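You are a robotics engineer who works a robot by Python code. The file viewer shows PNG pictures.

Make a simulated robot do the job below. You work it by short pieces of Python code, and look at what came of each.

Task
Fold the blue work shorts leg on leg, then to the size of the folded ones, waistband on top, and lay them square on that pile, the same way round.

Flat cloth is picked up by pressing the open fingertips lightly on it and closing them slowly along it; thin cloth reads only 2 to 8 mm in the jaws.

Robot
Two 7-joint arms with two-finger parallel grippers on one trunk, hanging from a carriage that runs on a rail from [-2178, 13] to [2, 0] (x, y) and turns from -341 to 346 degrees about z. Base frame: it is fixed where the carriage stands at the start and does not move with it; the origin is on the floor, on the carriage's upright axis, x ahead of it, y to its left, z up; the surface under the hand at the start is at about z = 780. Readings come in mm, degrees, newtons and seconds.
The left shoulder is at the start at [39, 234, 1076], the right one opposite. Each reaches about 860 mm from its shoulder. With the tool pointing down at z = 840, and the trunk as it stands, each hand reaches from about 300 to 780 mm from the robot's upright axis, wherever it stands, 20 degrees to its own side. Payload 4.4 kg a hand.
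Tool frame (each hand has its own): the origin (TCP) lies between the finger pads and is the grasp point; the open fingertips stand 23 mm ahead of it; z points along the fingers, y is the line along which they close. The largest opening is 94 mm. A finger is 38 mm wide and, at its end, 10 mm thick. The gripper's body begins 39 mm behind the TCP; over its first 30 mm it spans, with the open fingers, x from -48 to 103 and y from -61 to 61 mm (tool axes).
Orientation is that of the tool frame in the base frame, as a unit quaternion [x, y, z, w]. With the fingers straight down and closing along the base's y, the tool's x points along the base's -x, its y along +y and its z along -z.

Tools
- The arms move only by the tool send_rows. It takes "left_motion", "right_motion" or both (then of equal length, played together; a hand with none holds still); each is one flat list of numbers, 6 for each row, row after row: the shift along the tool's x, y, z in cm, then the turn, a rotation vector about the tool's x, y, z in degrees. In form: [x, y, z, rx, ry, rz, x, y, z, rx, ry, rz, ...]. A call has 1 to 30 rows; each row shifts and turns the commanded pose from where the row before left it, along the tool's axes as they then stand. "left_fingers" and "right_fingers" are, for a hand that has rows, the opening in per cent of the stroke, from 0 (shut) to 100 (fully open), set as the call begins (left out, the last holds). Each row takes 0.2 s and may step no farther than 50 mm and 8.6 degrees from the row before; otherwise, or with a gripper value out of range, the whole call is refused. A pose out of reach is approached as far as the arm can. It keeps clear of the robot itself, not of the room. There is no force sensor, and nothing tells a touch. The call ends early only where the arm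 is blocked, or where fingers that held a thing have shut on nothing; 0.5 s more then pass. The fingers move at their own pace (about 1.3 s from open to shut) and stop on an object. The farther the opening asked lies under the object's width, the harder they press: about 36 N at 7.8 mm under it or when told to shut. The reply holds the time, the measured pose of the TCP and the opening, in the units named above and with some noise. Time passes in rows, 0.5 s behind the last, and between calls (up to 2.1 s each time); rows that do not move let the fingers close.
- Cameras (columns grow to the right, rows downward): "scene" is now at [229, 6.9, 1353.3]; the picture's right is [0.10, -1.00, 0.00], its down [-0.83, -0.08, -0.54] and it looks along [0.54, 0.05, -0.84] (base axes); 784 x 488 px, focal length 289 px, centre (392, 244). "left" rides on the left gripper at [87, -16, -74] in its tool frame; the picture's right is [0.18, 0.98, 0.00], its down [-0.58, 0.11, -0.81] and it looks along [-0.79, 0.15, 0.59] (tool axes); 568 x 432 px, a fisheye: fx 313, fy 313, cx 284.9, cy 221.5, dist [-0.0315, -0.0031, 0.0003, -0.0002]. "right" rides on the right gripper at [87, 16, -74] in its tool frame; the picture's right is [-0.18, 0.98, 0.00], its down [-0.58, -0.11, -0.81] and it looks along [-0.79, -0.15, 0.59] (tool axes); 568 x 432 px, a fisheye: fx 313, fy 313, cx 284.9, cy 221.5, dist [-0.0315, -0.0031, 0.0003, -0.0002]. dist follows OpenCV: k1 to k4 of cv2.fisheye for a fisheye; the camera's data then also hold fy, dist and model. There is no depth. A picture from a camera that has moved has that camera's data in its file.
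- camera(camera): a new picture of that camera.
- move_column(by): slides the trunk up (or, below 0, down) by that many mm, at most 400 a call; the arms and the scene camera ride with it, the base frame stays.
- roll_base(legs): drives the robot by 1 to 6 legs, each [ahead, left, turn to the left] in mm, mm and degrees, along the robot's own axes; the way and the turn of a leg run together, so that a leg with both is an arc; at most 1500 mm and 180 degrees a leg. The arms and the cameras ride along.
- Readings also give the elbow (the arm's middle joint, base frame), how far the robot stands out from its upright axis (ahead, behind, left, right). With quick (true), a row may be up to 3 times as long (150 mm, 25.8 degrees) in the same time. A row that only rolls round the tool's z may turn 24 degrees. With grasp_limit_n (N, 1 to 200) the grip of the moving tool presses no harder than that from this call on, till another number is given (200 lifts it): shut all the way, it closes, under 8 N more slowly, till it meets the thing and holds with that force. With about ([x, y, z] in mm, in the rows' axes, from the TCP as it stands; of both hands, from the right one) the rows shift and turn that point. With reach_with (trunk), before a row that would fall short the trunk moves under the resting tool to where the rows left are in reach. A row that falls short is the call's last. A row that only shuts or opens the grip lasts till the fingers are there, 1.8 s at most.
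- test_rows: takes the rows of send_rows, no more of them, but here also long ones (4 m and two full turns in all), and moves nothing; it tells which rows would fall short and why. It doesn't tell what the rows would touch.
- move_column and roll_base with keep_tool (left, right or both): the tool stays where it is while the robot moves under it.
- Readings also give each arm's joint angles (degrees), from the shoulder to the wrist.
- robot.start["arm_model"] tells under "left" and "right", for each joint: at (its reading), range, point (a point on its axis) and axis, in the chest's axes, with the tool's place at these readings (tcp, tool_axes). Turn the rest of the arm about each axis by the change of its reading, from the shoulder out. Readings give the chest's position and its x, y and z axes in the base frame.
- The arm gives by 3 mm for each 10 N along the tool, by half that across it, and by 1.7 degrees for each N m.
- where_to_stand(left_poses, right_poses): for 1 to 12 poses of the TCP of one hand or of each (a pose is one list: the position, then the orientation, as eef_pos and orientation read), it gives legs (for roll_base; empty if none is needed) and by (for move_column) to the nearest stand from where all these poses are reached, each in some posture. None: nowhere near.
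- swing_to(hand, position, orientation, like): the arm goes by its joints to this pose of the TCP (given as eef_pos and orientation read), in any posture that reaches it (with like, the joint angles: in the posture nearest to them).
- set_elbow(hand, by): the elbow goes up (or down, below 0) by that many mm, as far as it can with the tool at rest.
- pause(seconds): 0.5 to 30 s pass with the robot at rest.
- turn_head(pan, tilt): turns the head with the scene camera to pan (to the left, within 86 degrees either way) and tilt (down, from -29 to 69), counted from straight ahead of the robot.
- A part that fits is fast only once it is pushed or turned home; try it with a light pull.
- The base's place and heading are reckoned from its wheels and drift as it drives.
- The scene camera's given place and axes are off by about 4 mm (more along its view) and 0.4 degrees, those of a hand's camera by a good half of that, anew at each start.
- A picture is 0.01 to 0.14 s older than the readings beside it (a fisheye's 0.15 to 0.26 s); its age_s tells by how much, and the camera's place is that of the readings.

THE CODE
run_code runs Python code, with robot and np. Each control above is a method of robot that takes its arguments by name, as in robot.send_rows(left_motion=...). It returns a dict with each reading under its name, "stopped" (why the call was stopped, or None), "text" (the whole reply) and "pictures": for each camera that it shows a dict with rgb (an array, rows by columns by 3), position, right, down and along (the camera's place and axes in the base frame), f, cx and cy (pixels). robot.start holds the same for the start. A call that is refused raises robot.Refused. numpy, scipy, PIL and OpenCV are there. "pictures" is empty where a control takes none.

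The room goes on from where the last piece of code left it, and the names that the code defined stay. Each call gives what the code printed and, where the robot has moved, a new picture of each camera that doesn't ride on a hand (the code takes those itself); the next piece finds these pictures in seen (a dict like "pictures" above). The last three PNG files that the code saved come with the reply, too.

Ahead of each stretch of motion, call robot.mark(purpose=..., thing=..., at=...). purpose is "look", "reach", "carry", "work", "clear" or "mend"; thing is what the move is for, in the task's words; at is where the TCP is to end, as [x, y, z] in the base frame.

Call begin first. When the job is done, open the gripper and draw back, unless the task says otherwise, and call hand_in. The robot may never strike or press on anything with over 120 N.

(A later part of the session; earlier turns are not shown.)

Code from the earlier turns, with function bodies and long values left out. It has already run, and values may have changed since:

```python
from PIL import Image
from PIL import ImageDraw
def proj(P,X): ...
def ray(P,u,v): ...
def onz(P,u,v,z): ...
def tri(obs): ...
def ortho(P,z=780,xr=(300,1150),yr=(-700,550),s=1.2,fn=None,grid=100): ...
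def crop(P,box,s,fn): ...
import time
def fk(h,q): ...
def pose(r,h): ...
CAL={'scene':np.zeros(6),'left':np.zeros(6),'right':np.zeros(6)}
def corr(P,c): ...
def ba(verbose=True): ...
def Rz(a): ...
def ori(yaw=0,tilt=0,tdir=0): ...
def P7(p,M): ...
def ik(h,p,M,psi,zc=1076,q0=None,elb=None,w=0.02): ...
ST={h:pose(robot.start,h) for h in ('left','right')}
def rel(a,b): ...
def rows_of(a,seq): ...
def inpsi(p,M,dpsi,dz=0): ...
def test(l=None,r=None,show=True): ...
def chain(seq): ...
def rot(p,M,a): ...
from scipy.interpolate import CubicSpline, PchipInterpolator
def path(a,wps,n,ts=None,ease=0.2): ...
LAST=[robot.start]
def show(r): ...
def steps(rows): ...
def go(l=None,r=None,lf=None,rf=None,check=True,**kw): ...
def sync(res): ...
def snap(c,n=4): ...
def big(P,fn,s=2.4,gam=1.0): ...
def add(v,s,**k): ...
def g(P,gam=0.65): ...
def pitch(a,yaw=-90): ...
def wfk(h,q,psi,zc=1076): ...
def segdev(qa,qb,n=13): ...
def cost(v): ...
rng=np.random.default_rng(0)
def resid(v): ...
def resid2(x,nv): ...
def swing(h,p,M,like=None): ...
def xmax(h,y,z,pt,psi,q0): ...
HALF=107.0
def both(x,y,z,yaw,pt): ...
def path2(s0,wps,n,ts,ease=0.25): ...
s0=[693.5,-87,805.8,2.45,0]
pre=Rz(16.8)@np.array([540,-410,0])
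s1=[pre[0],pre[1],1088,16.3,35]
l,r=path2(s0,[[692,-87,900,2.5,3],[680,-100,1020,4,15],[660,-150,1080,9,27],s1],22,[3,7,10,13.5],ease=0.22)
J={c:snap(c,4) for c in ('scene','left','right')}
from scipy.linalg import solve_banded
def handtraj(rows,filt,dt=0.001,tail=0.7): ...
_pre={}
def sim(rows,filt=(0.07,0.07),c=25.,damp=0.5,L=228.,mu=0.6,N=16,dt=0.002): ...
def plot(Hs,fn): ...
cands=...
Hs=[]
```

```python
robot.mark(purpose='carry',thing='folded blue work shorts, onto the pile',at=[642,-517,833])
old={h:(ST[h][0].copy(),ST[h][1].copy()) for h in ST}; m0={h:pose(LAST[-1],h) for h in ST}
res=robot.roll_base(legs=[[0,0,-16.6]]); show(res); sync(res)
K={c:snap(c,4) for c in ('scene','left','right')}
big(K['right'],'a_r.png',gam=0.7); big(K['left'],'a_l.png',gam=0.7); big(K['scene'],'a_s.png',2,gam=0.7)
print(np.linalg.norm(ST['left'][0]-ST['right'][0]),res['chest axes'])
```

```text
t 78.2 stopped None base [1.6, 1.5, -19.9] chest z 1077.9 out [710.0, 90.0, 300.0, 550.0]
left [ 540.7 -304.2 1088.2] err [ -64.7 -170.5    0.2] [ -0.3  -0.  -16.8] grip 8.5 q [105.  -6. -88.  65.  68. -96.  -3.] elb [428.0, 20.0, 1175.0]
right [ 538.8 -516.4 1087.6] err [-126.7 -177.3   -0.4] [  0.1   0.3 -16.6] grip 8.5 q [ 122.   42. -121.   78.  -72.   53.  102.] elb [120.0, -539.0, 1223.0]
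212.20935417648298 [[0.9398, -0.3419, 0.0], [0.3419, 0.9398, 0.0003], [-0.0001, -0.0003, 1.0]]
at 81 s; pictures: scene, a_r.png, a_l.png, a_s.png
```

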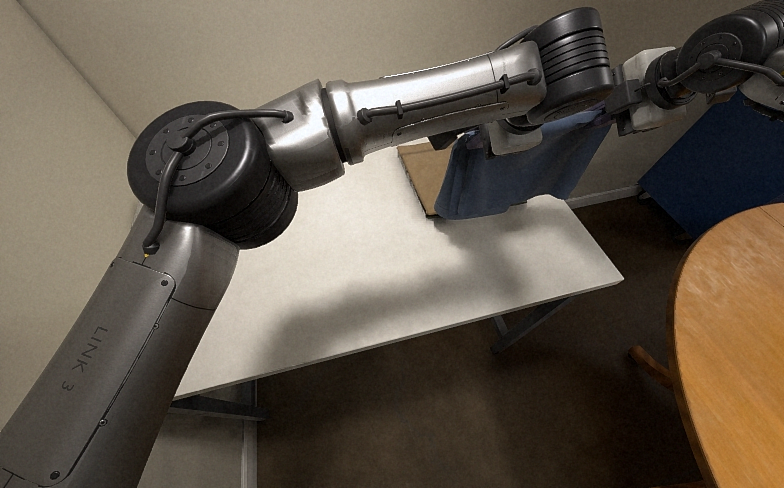

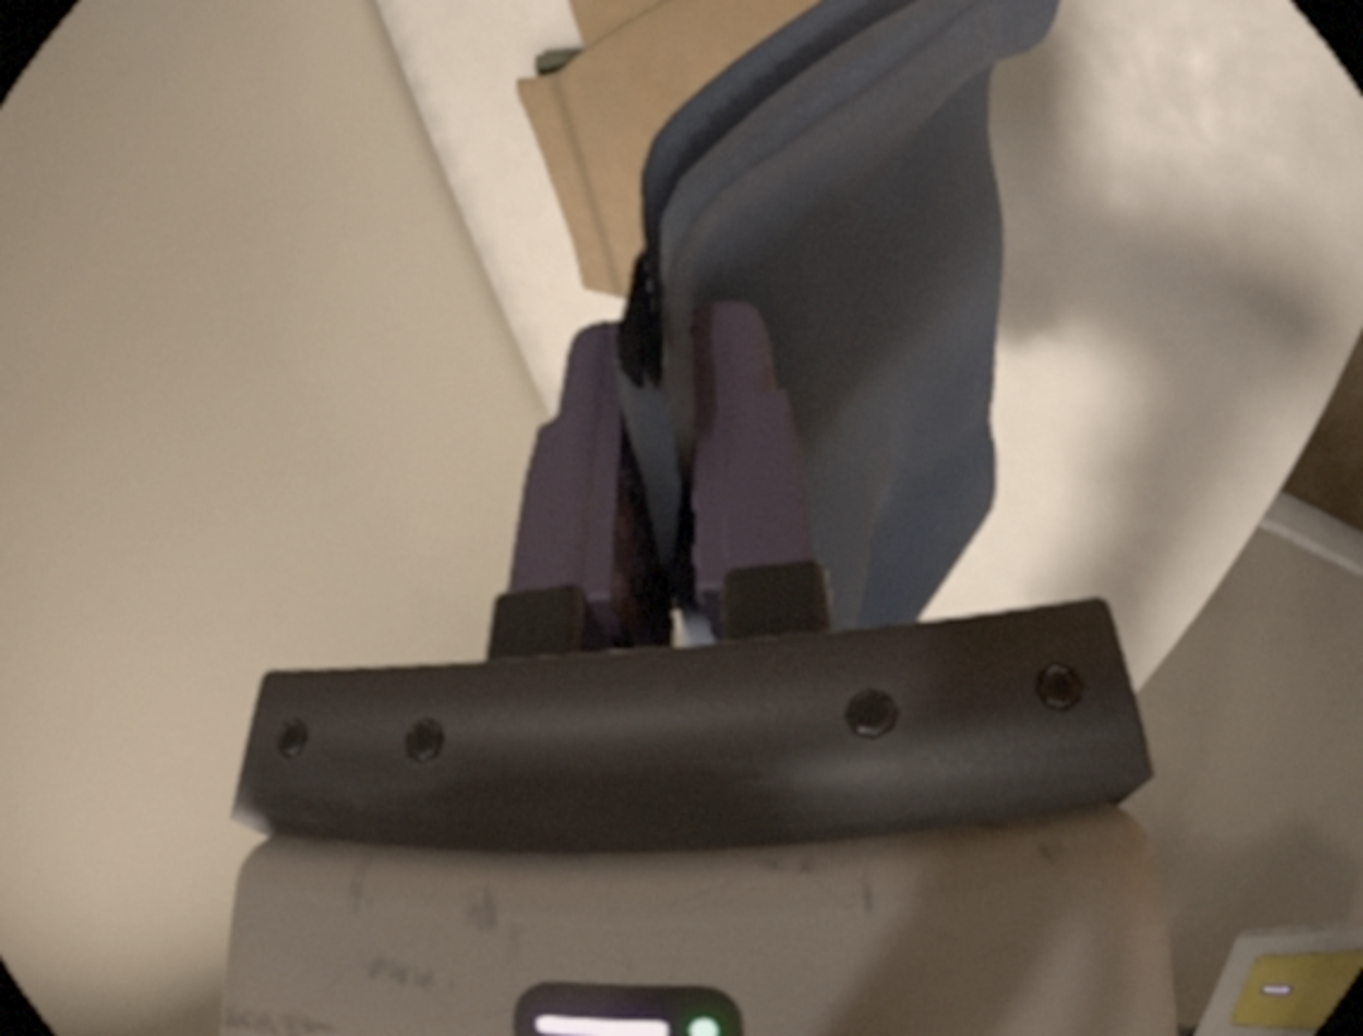

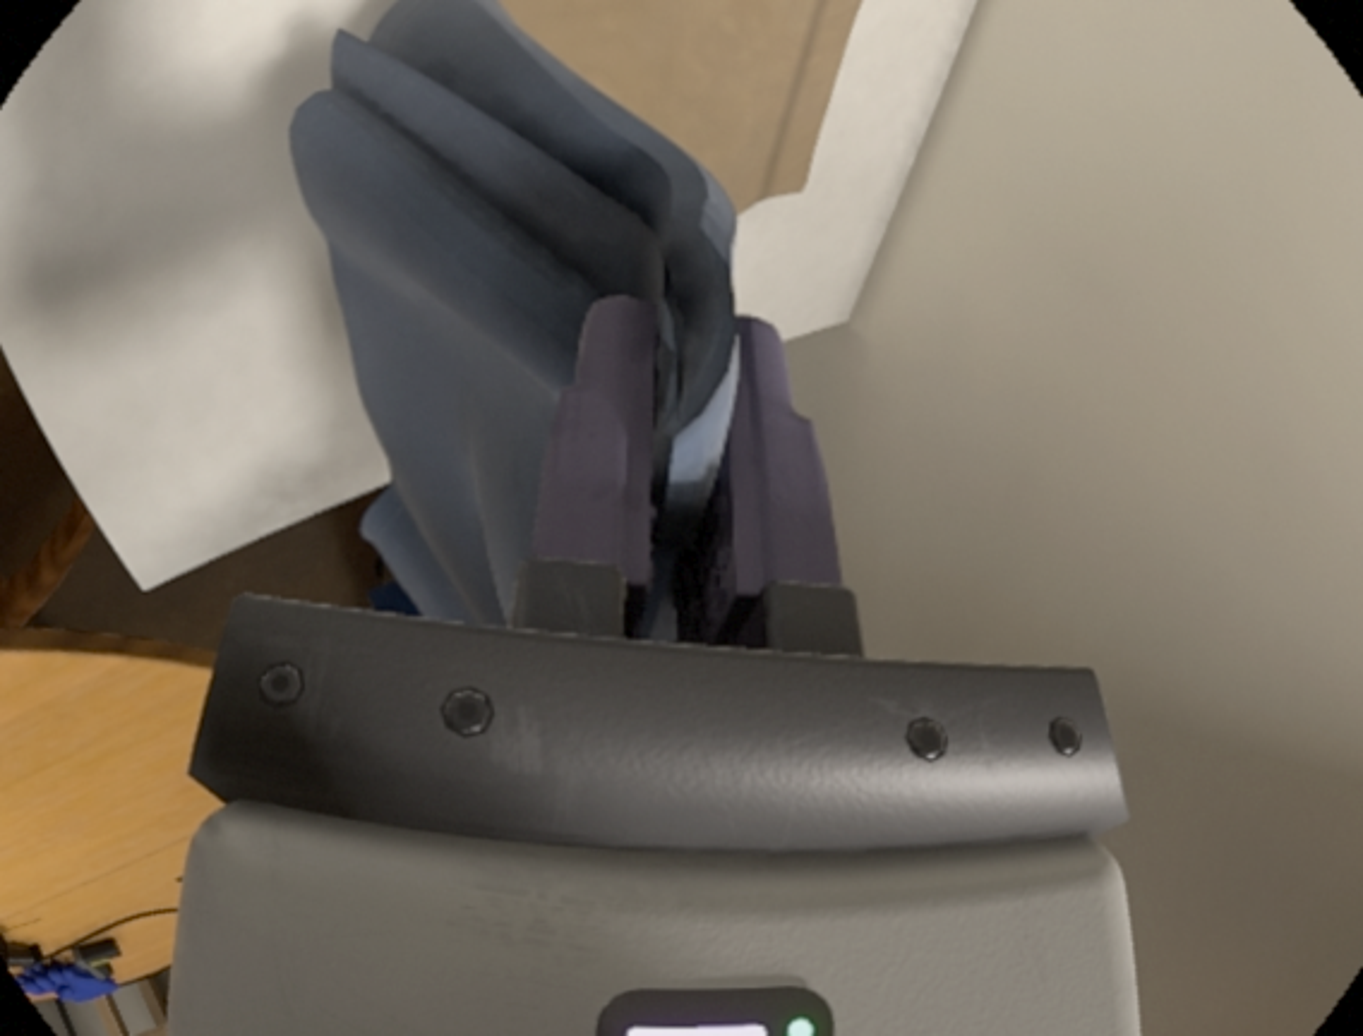

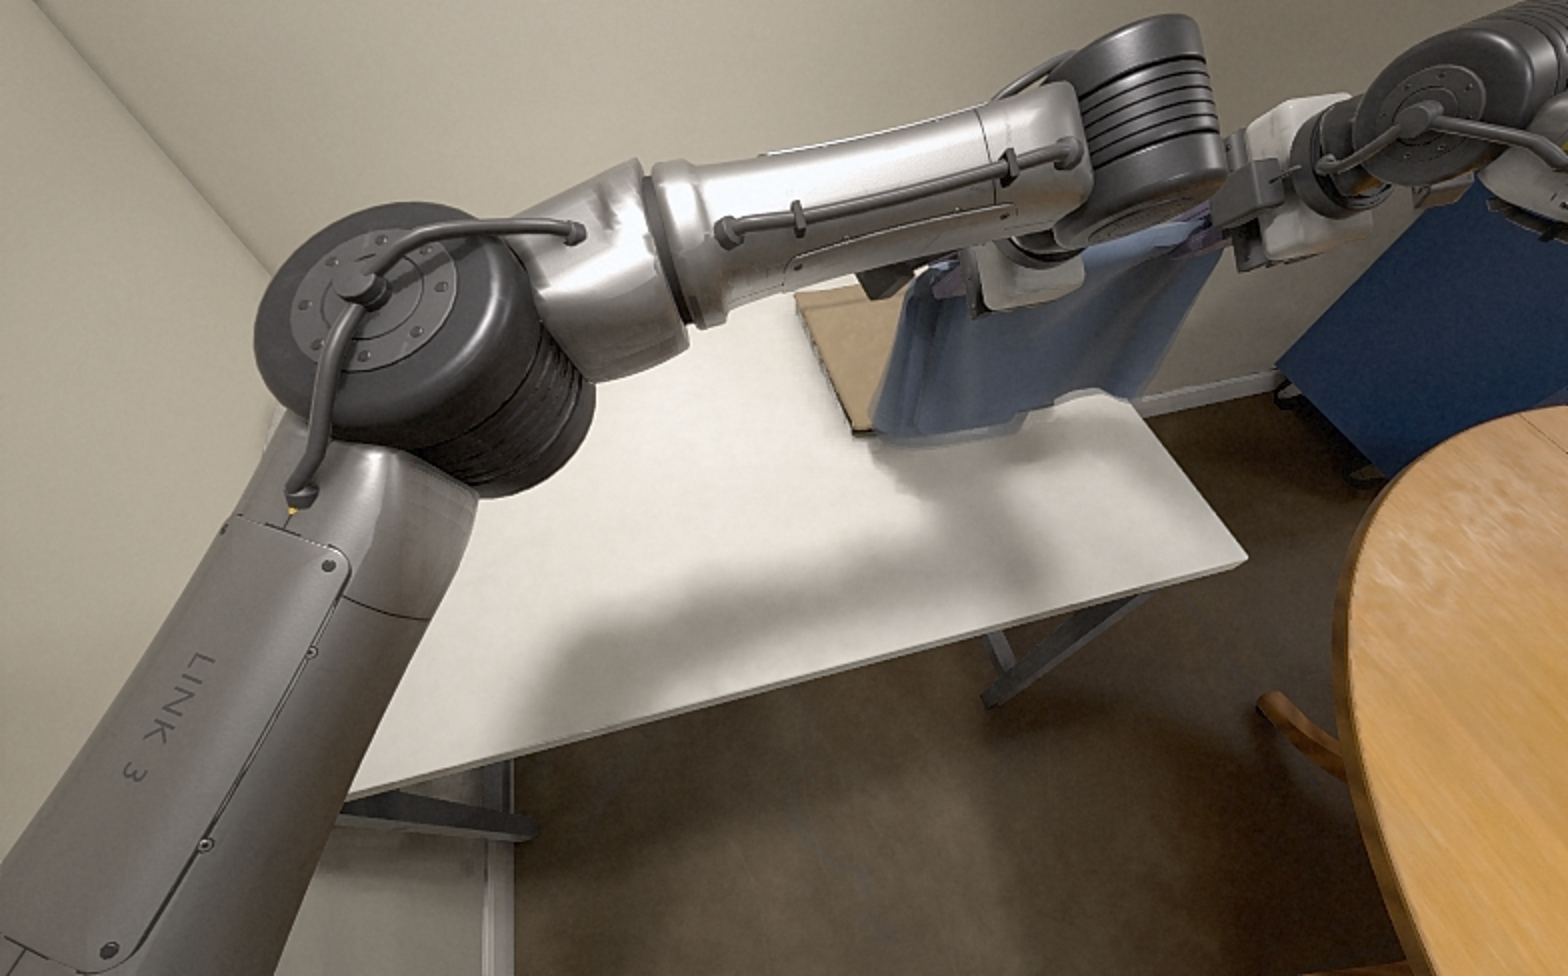

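```python
from scipy.signal import lfilter
SC=[((0.05,0.05),25.,0.3),((0.08,0.08),25.,0.6),((0.11,0.11),22.,1.0),((0.08,0.08),42.,0.6),((0.17,0.02),30.,0.6)]
def bsim(ROWS,scs=SC,dt=0.003,N=12,L=228.,nl=9,T=None,keep=False):
    # batch: candidates x scenarios x (waist, legs); the legs follow the whole sheet until the waistband lands
    ROWS=np.asarray(ROWS,float); nb,nr,_=ROWS.shape; t=np.arange(0,T or 0.2*(nr-1)+0.1,dt); tk=0.2*np.arange(nr)
    U=[];cs=[];ds=[]
    for b in range(nb):
        u0=np.stack([np.interp(t,tk,ROWS[b,:,i]) for i in range(3)],1)
        for filt,c,dm in scs:
            u=u0
            for tau in filt: a=dt/(tau+dt); u=lfilter([a],[1,-(1-a)],u-u0[0],axis=0)+u0[0]
            U.append(u);cs.append(c);ds.append(dm)
    U=np.array(U);cs=np.array(cs);ds=np.array(ds);B_=len(U);l=L/N
    dirs=np.stack([np.sin(np.radians(U[...,2])),-np.cos(np.radians(U[...,2]))],-1); Pb=U[...,:2]+23*dirs; Pa=Pb-l*dirs
    def mk(n,m,bs): return dict(n=n,w=1/m,Bs=9810*cs[:,None]**3*bs[None]/l**4)
    m=np.where(np.arange(1,N+1)<nl,2.,1.); m[nl-1]=1.5; m[-2:]*=1.2; m[-1]*=.5; W=mk(N,m,np.where(np.arange(N)<nl,2.,1.))
    m=np.ones(nl); m[-1]=.5; Lg=mk(nl,m,np.ones(nl))
    def step(Md,X,V,a,b,dmp,fl):
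        w=Md['w'];n_=Md['n'];Bs=Md['Bs'][...,None]
        Y=np.concatenate([a[:,None],b[:,None],X+0.003*V],1); Y[:,:2]+=0.003*V[:,:1]; k=(Y[:,:-2]-2*Y[:,1:-1]+Y[:,2:])*Bs
        F=np.zeros_like(Y);F[:,:-2]-=k;F[:,1:-1]+=2*k;F[:,2:]-=k
        V=V+dt*(F[:,2:]*w[:,None]+[0,-9810.]-dmp[:,None,None]*V);Xn=X+dt*V;w0=np.r_[0,w]
        for it in range(2):
            pen=np.maximum(0,fl-Xn[...,1]);Xn[...,1]+=pen;dx=Xn[...,0]-X[...,0];Xn[...,0]-=np.sign(dx)*np.minimum(np.abs(dx),0.6*pen)
            D_=np.diff(np.concatenate([b[:,None],Xn],1),axis=1);n=np.linalg.norm(D_,axis=2);e=D_/n[...,None]
            off=-(e[:,:-1]*e[:,1:]).sum(2)*w[:-1];A_=np.zeros((B_,n_,n_));i_=np.arange(n_);A_[:,i_,i_]=w0[:-1]+w;A_[:,i_[:-1],i_[1:]]=off;A_[:,i_[1:],i_[:-1]]=off
            lam=np.linalg.solve(A_,(n-l)[...,None]);G_=lam*e;G2=G_.copy();G2[:,:-1]-=G_[:,1:];Xn-=w[:,None]*G2
        return Xn,(Xn-X)/dt
    X=Pb[:,0,None]+np.stack([np.zeros(N),-l*np.arange(1,N+1)],1);V=np.zeros_like(X)
    for i in range(150): X,V=step(W,X,V,Pa[:,0],Pb[:,0],ds*0+16,808)
    landW=np.full((B_,4),np.nan);landL=np.full((B_,4),np.nan);Xl=X[:,:nl].copy();Vl=V[:,:nl].copy();clr=np.full(B_,1e3);hist=[]
    for i in range(len(t)):
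        X,V=step(W,X,V,Pa[:,i],Pb[:,i],ds,808);Xl,Vl=step(Lg,Xl,Vl,Pa[:,i],Pb[:,i],ds,808)
        air=np.isnan(landW[:,0]); fol=air&(V[:,-1,0]>-1e9); Xl[fol]=X[fol,:nl];Vl[fol]=V[fol,:nl]
        mid=air&(X[:,-1,0]>600)&(X[:,-1,0]<840)&(V[:,-1,0]>0); clr[mid]=np.minimum(clr[mid],X[mid,:,1].min(1)-808)
        h=air&(X[...,1].min(1)<811);landW[h]=np.c_[X[h,-1,0],V[h,-1,0],U[h,i,1],np.full(h.sum(),t[i])]
        h=np.isnan(landL[:,0])&(Xl[...,1].min(1)<812);landL[h]=np.c_[Xl[h,-1,0],Vl[h,-1,0],U[h,i,1],np.full(h.sum(),t[i])]
        if keep: hist.append((np.concatenate([Pb[:,i,None],X],1),np.concatenate([Pb[:,i,None],Xl],1)))
    sh=(nb,len(scs)); return landW.reshape(*sh,4),landL.reshape(*sh,4),clr.reshape(sh),hist
def mkrows(v):
    xs=np.r_[540,v[:6],685,660];zs=np.r_[1088,v[6:12],845,836]
    pt=np.r_[35,np.interp(v[:4],[480,540,728],[27,35,72]),70,67,64,62]
    return np.c_[xs,zs,pt]
def score(Vs):
    Rw=np.array([mkrows(v) for v in Vs]); W_,L_,clr,_=bsim(Rw)
    W_=np.nan_to_num(W_,nan=700);L_=np.nan_to_num(L_,nan=700)
    c=np.maximum(0,912-W_[...,0])**2+2*np.maximum(0,858-L_[...,0])**2+0.5*np.maximum(0,W_[...,0]-945)**2+(np.maximum(0,W_[...,1]-150)/15)**2+3*np.maximum(0,22-clr)**2
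    d=np.diff(Rw,axis=1);st=np.linalg.norm(d[...,:2],axis=2)
    return c.mean(1)+3*(np.maximum(0,st-132)**2).sum(1)+20*(np.maximum(0,np.abs(d[...,2])-24)**2).sum(1)+0.002*(np.diff(d[...,:2],axis=1)**2).sum((1,2))
lo_=np.array([480,480,540,650,690,680,1080,1070,1020,940,860,845.]);hi_=np.array([560,680,728,728,728,715,1110,1120,1120,1110,1010,900.])
mu=np.array([505,590,710,728,720,700,1090,1090,1085,1010,890,855.]);sg=np.r_[np.full(6,15.),np.full(6,18.)]
t0=time.time()
for it in range(22):
    Vs=np.clip(mu+sg*rng.normal(size=(48,12)),lo_,hi_);Vs[0]=mu;sc=score(Vs);o=np.argsort(sc)[:10];mu=Vs[o].mean(0);sg=0.6*sg+0.4*(Vs[o].std(0)+1.5)
    if time.time()-t0>200: break
print(it,sc[0].round(),mkrows(mu).round())
W_,L_,clr,hist=bsim([mkrows(mu)],keep=True);print(W_[0].round(2),L_[0].round(2),clr.round())
```

```text
21 583.0 [[ 540. 1088.   35.]
 [ 480. 1090.   27.]
 [ 604. 1115.   48.]
 [ 728. 1081.   72.]
 [ 728. 1010.   72.]
 [ 728.  879.   70.]
 [ 701.  860.   67.]
 [ 685.  845.   64.]
 [ 660.  836.   62.]]
[[ 941.7  -347.43  930.6     1.02]
 [ 924.89 -222.23  954.57    1.03]
 [ 887.46  125.2   990.08    1.02]
 [ 928.43 -444.21  948.18    1.05]
 [ 903.81 -153.67  971.82    1.02]] [[ 880.63 -574.41  918.85    1.04]
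 [ 864.27 -475.84  940.55    1.06]
 [ 837.   -301.27  959.6     1.08]
 [ 865.81 -610.03  939.08    1.06]
 [ 842.05 -502.68  954.38    1.05]] [[22. 22. 18. 29. 24.]]
at 81 s; pictures: none, as the robot has not moved
```

```python
psi=-19.95
qL=np.array(LAST[-1]['left_joint angles']); qR=np.array(LAST[-1]['right_joint angles'])
def jrates(rows):
    ql,qr=qL,qR
    for x,z,pt in rows[1:]:
        (pl,Ml),(pr_,Mr)=both(x,-410,z,-0.5,pt)
        a,e1,_,_=ik('left',pl+[1.3,0,0],Ml,psi,zc=1078,q0=ql,w=0.05); b,e2,_,_=ik('right',pr_+[1.3,0,0],Mr,psi,zc=1078,q0=qr,w=0.05)
        print((x,z,pt),'L',a.round(),np.abs(a-ql).max().round(),round(e1,1),'R',b.round(),np.abs(b-qr).max().round(),round(e2,1)); ql,qr=a,b
V1=[(540,1088,35),(482,1090,25),(602,1112,47),(722,1085,70),(726,1005,72),(722,882,70),(700,852,67),(680,842,64),(660,836,62)]
V2=[(540,1088,35),(565,1088,40),(535,1088,34),(490,1090,24),(600,1105,46),(715,1085,69),(726,1005,72),(722,882,70),(700,852,67),(680,842,64),(660,836,62)]
V3=[(540,1088,35),(575,1088,42),(545,1088,36),(500,1090,26),(605,1105,47),(712,1088,69),(726,1010,72),(722,888,70),(700,852,67),(680,842,64),(660,836,62)]
V4=[(540,1088,35),(505,1090,29),(480,1090,24),(600,1108,46),(720,1088,70),(726,1010,72),(722,885,70),(700,852,67),(680,842,64),(660,836,62)]
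for Vv in (V1,V2,V3,V4):
    W_,L_,clr,hist=bsim([Vv]);print(W_[0,:,:2].round().T,L_[0,:,0].round(),clr.round())
jrates(V2)
P_=[both(x,-410,z,-0.5,pt) for x,z,pt in V2[1:]+[(643,833,61)]]
test([p[0] for p in P_],[p[1] for p in P_])
```

```text
[[ 934.  917.  876.  922.  896.]
 [-341. -165.  217. -400. -101.]] [874. 858. 831. 859. 836.] [[24. 21. 15. 29. 23.]]
[[ 935.  918.  879.  921.  894.]
 [-461. -258.  143. -396. -126.]] [872. 856. 830. 857. 835.] [[26. 23. 17. 31. 25.]]
[[ 934.  915.  875.  918.  891.]
 [-452. -245.  134. -399. -130.]] [871. 854. 828. 854. 832.] [[28. 25. 20. 34. 28.]]
[[ 923.  910.  876.  912.  886.]
 [-568. -319.   14. -436. -218.]] [862. 847. 823. 847. 825.] [[38. 33. 26. 40. 34.]]
(565, 1088, 40) L [105.  -6. -90.  63.  64. -93.  -4.] 4.0 0.0 R [ 120.   40. -120.   75.  -73.   47.  102.] 6.0 0.0
(535, 1088, 34) L [105.  -6. -87.  66.  69. -97.  -2.] 5.0 0.0 R [ 123.   42. -122.   79.  -72.   54.  102.] 6.0 0.0
(490, 1090, 24) L [ 104.   -6.  -83.   68.   77. -102.    1.] 8.0 0.0 R [ 127.   45. -123.   82.  -69.   65.  102.] 11.0 0.0
(600, 1105, 46) L [107.  -6. -93.  58.  61. -89.  -7.] 16.0 0.0 R [ 118.   37. -118.   69.  -73.   43.  100.] 22.0 0.0
(715, 1085, 69) L [ 102.  -11. -105.   39.   43.  -68.   -6.] 20.0 0.0 R [ 102.   25. -107.   44.  -70.   20.   86.] 24.0 0.1
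(726, 1005, 72) L [  95.  -12. -110.   37.   36.  -65.    2.] 8.0 0.0 R [  92.   24. -103.   42.  -70.   12.   80.] 9.0 0.0
(722, 882, 70) L [  82.  -17. -115.   26.   31.  -58.    7.] 12.0 0.1 R [ 77.  20. -87.  33. -65.  11.  58.] 22.0 0.2
(700, 852, 67) L [  82.  -15. -115.   33.   31.  -62.   10.] 7.0 0.0 R [  80.   24. -101.   41.  -65.    6.   70.] 15.0 0.2
(680, 842, 64) L [  82.  -13. -114.   40.   33.  -65.   11.] 7.0 0.0 R [  87.   26. -120.   49.  -59.    1.   78.] 19.0 0.2
(660, 836, 62) L [  83.  -11. -113.   46.   33.  -69.   13.] 6.0 0.0 R [  92.   27. -133.   56.  -52.   -4.   80.] 12.0 0.1
every row is in reach
at 81 s; pictures: scene
```

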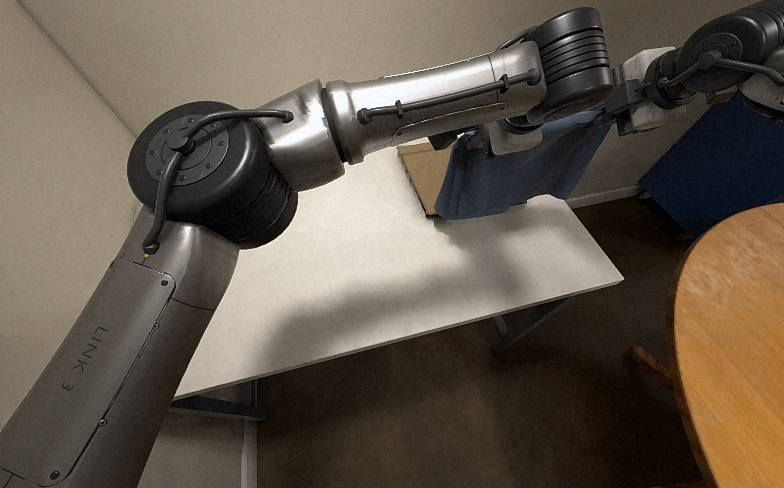

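```python
VF=[(540,1088,35),(480,1090,25),(604,1113,47),(726,1083,69),(726,1008,69),(714,882,63),(695,853,59),(678,843,57),(662,838,56)]
W_,L_,clr,hist=bsim([VF]);print(W_[0,:,:2].round().T,L_[0,:,0].round(),clr.round())
P_=[both(x,-410,z,-0.5,pt) for x,z,pt in VF[1:]]
t0=robot.camera(camera='scene').get('clock')
res=go([p[0] for p in P_],[p[1] for p in P_],quick=True); print(t0,res['text'][-300:])
M_={c:snap(c,5) for c in ('scene','left','right')}
big(M_['right'],'a_r.png',gam=0.7); big(M_['left'],'a_l.png',gam=0.7); crop(g(M_['scene']),(360,100,600,270),6,'c1.png')
```

```text
[[ 931.  918.  882.  921.  897.]
 [-348. -234.  122. -451. -178.]] [871. 856. 831. 858. 835.] [[23. 21. 17. 28. 24.]]
t 83.7 stopped None base [1.5, 1.5, -19.9] chest z 1078.2 out [830.0, 90.0, 300.0, 460.0]
left [ 664.2 -304.7  842.5] err [ 1.3 -1.7  4.5] [-0.5 -0.6 -0.2] grip 8.8 q [  83.  -10. -108.   46.   36.  -68.    7.] elb [421.0, -6.0, 1022.0]
right [ 663.3 -517.9  841.8] err [ 2.2 -0.9  3.8] [-0.1 -0.7  0.4] grip 8.5 q [  90.   28. -122.   53.  -77.    8.   98.] elb [228.0, -493.0, 1060.0]
None  of: [190.0, -270.0]
trunk travel left (down, up): [-375.0, 395.0]
robot x, y, heading: [1.5, 1.5, -19.9]
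stands out: [830.0, 90.0, 300.0, 460.0]
chest position: [0.0, -0.7, 1078.2]
chest axes: [[0.9396, -0.3423, 0.0015], [0.3423, 0.9396, -0.0003], [-0.0013, 0.0008, 1.0]]
head pan, tilt: [5.6, 57.0]
at 84 s; pictures: scene, a_r.png, a_l.png, c1.png
```

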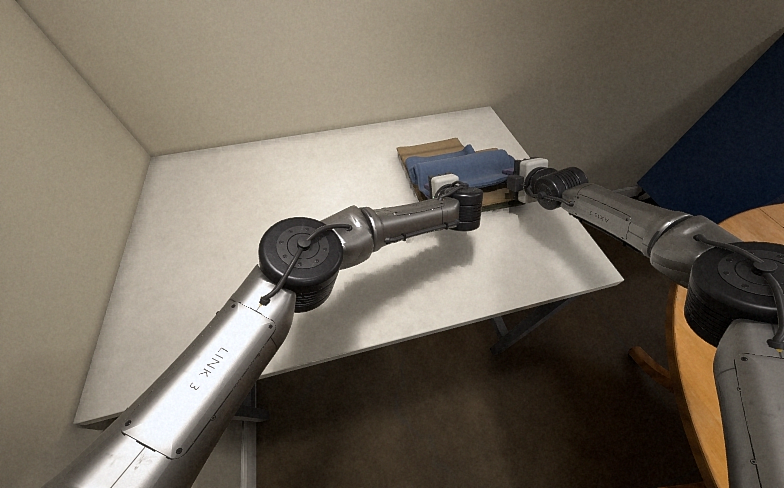

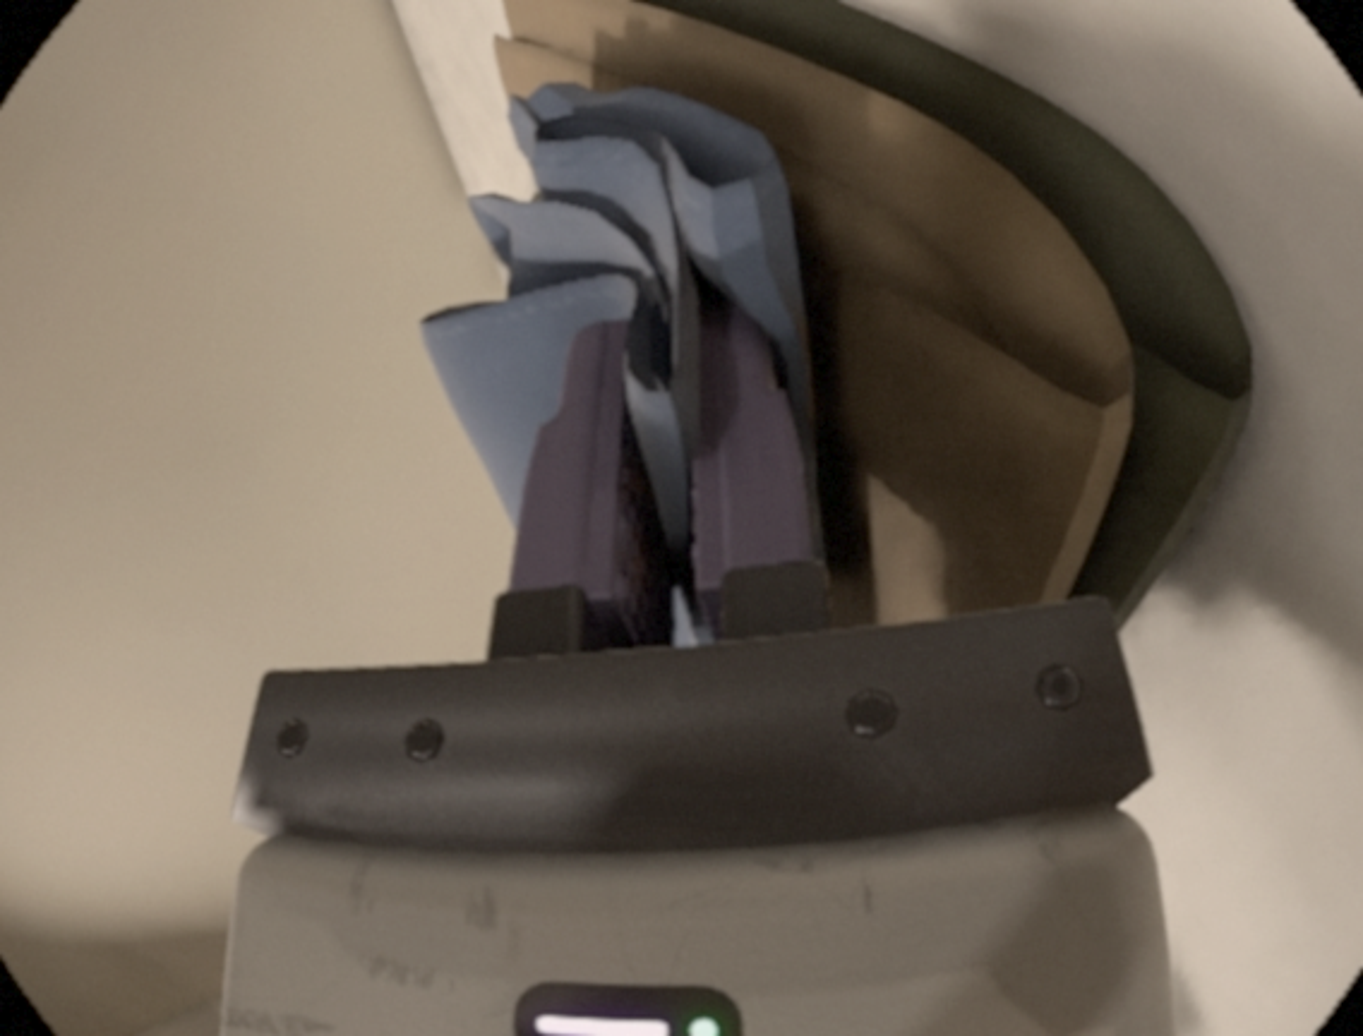

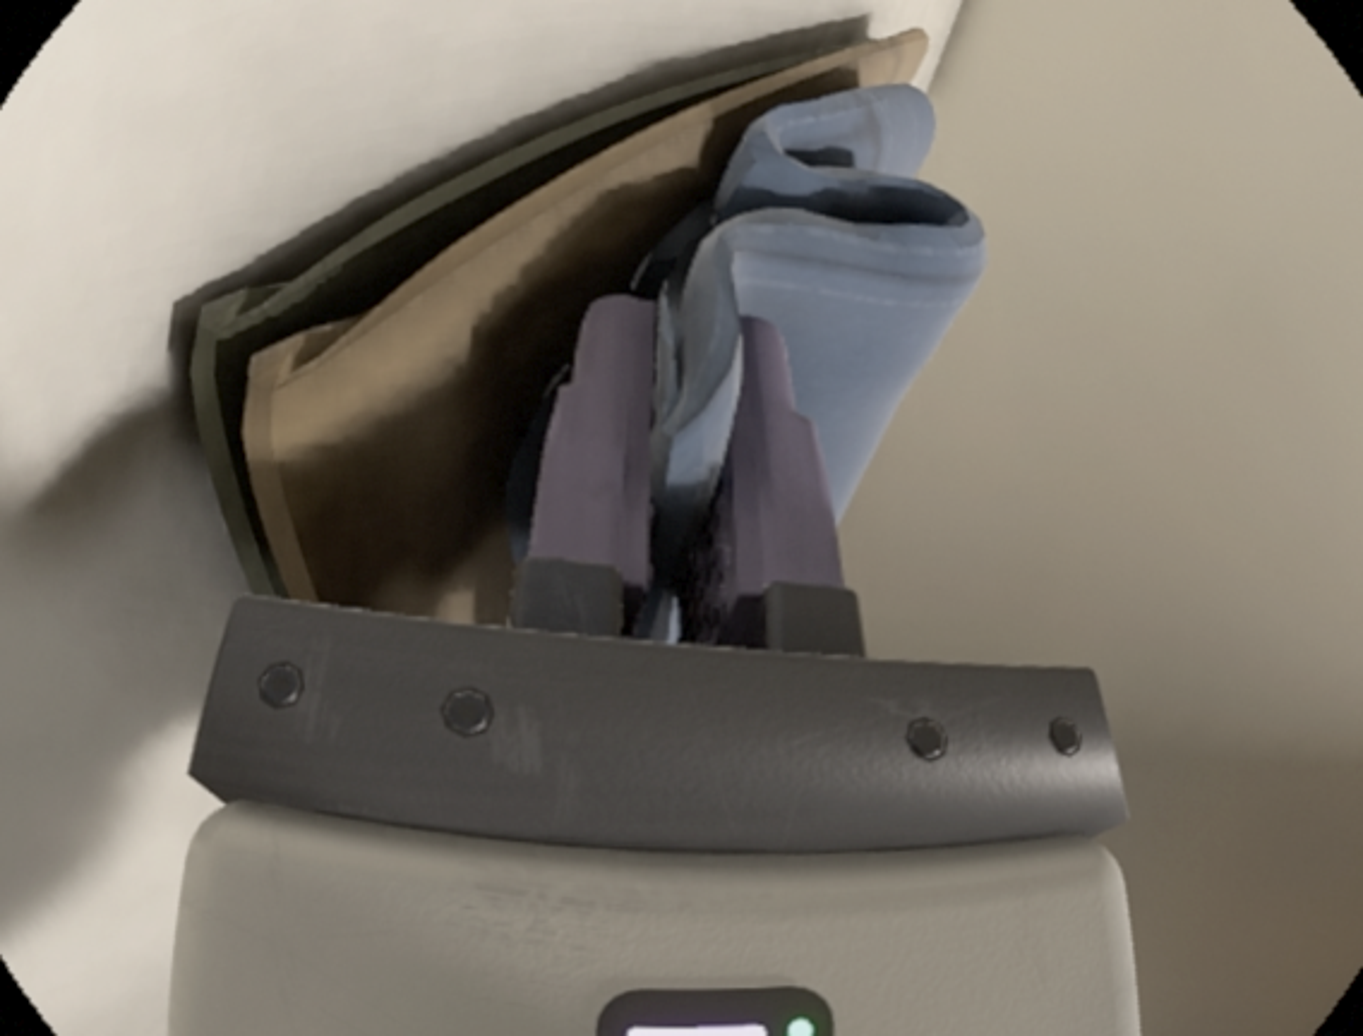

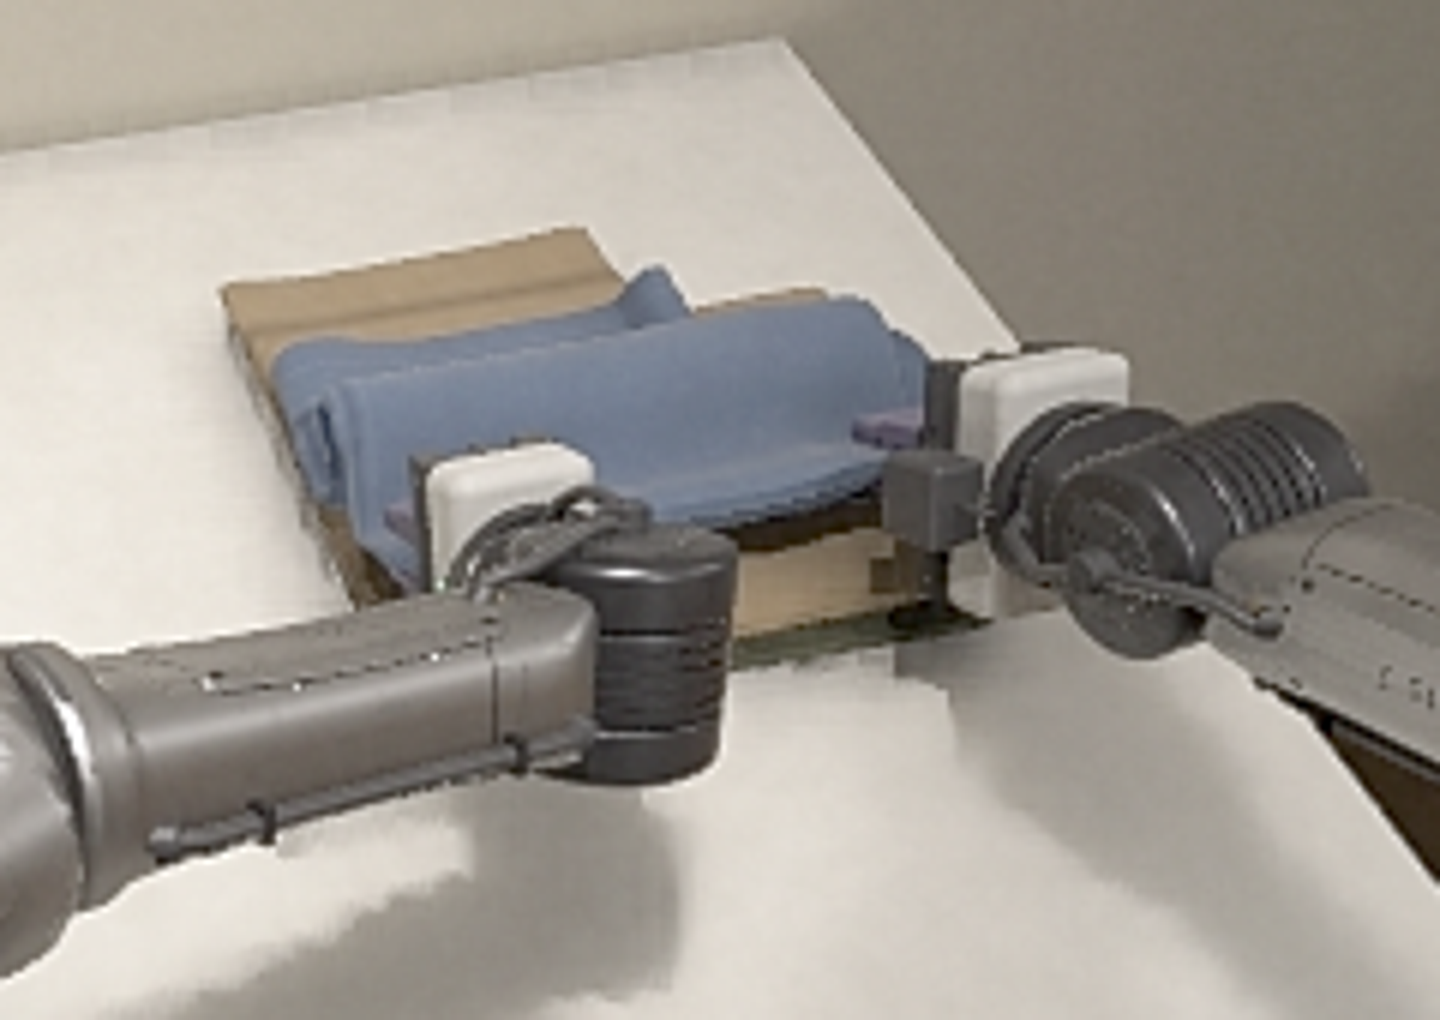

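```python
print(LAST[-1]['text']); r_=robot.camera(camera='scene'); print(r_.keys(), r_['text'])
print([x['clock'] for x in LAST])
print(robot.test_rows(left_motion=[0,0,-1,0,0,0]))
ortho(g(corr(M_['scene'],CAL['scene'])),z=812,xr=(560,960),yr=(-640,-220),s=2.8,fn='o_s.png',grid=50)
```

```text
clock: 83.7
left_eef_pos: [664.2, -304.7, 842.5]
left_orientation: [0.625, 0.62, 0.331, 0.34]
left_grip_width: 8.8
left_joint angles: [82.6, -10.1, -108.0, 45.6, 36.3, -68.4, 7.2]
left_elbow: [421.0, -6.0, 1022.0]
right_eef_pos: [663.3, -517.9, 841.8]
right_orientation: [-0.622, 0.623, -0.337, 0.335]
right_grip_width: 8.5
right_joint angles: [89.8, 27.7, -122.3, 53.4, -77.1, 7.9, 98.1]
right_elbow: [228.0, -493.0, 1060.0]
left joints allow a turn about the tool's z of: [190.0, -200.0]
right joints allow a turn about the tool's z of: [190.0, -270.0]
trunk travel left (down, up): [-375.0, 395.0]
robot x, y, heading: [1.5, 1.5, -19.9]
stands out: [830.0, 90.0, 300.0, 460.0]
chest position: [0.0, -0.7, 1078.2]
chest axes: [[0.9396, -0.3423, 0.0015], [0.3423, 0.9396, -0.0003], [-0.0013, 0.0008, 1.0]]
head pan, tilt: [5.6, 57.0]
dict_keys(['stopped', 'text', 'taken', 'pictures']) taken
[0.0, 5.9, 9.4, 10.9, 12.6, 15.8, 23.1, 26.6, 28.3, 30.3, 32.0, 35.5, 38.9, 46.5, 52.3, 54.4, 55.9, 58.1, 59.6, 63.6, 65.7, 69.9, 74.7, 78.2, 83.7]
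{'stopped': None, 'text': 'every row is in reach', 'every row is in reach': '', 'pictures': {}}
at 84 s; pictures: scene, o_s.png
```

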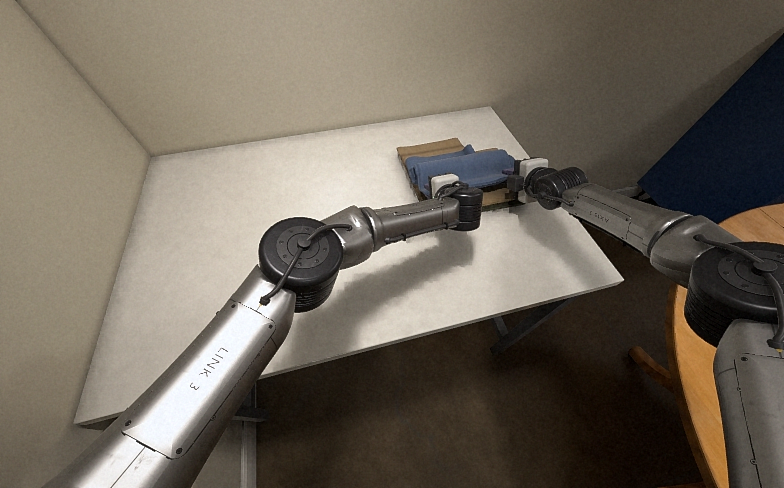

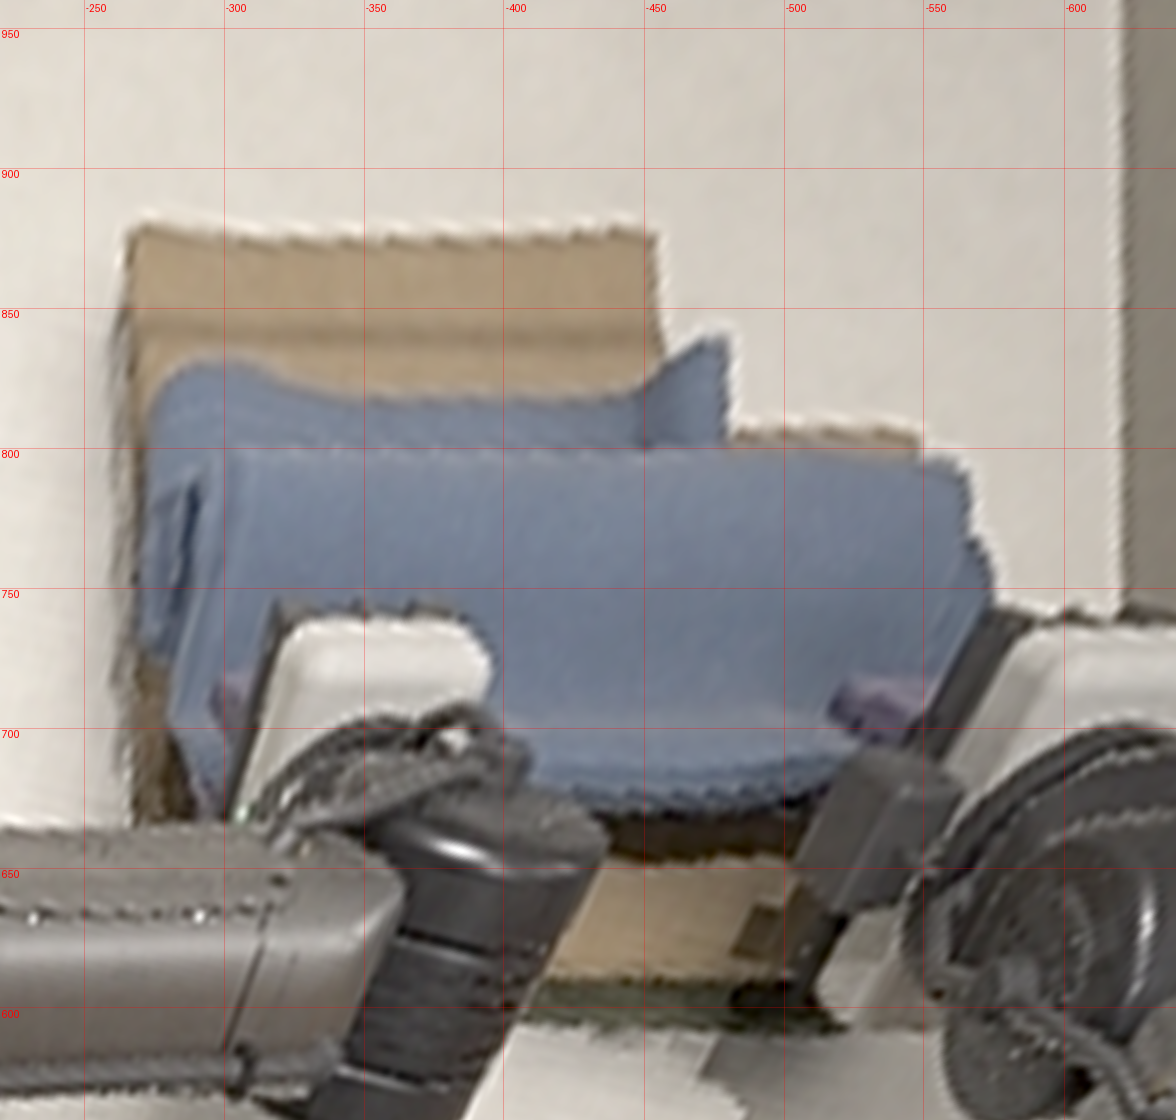

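```python
robot.mark(purpose='mend',thing='folded blue work shorts, lifted again after landing short',at=[725,-517,1100])
UP=[(678,845,57),(695,856,59),(714,885,63),(726,1011,69),(726,1100,69)]
P_=[both(x,-410,z,-0.5,pt) for x,z,pt in UP]
test([p[0] for p in P_],[p[1] for p in P_])
t0=robot.pause(seconds=0.5)['clock']
res=go([p[0] for p in P_],[p[1] for p in P_],quick=True,check=False); print('duration',res['clock']-t0,'nominal',0.2*len(UP))
t1=robot.pause(seconds=3)['clock']; print(t1)
N_={c:snap(c,3) for c in ('scene','left','right')}
big(N_['right'],'a_r.png',gam=0.7); big(N_['left'],'a_l.png',gam=0.7); big(N_['scene'],'a_s.png',2,gam=0.7)
```

```text
every row is in reach
t 86.0 stopped None base [1.5, 1.6, -19.9] chest z 1077.8 out [890.0, 90.0, 300.0, 410.0]
left [ 725.5 -303.2 1100.6] err [-1.4 -0.2  0.6] [-0.   0.3 -0.3] grip 8.2 q [ 102.  -13. -103.   33.   43.  -66.  -11.] elb [410.0, -19.0, 1143.0]
right [ 724.8 -516.9 1100.8] err [-0.3  0.1  0.8] [0.2 0.4 0.1] grip 8.3 q [ 100.   21. -101.   37.  -68.   25.   79.] elb [254.0, -456.0, 1136.0]
duration 1.7000000000000028 nominal 1.0
89.2
at 90 s; pictures: scene, a_r.png, a_l.png, a_s.png
```

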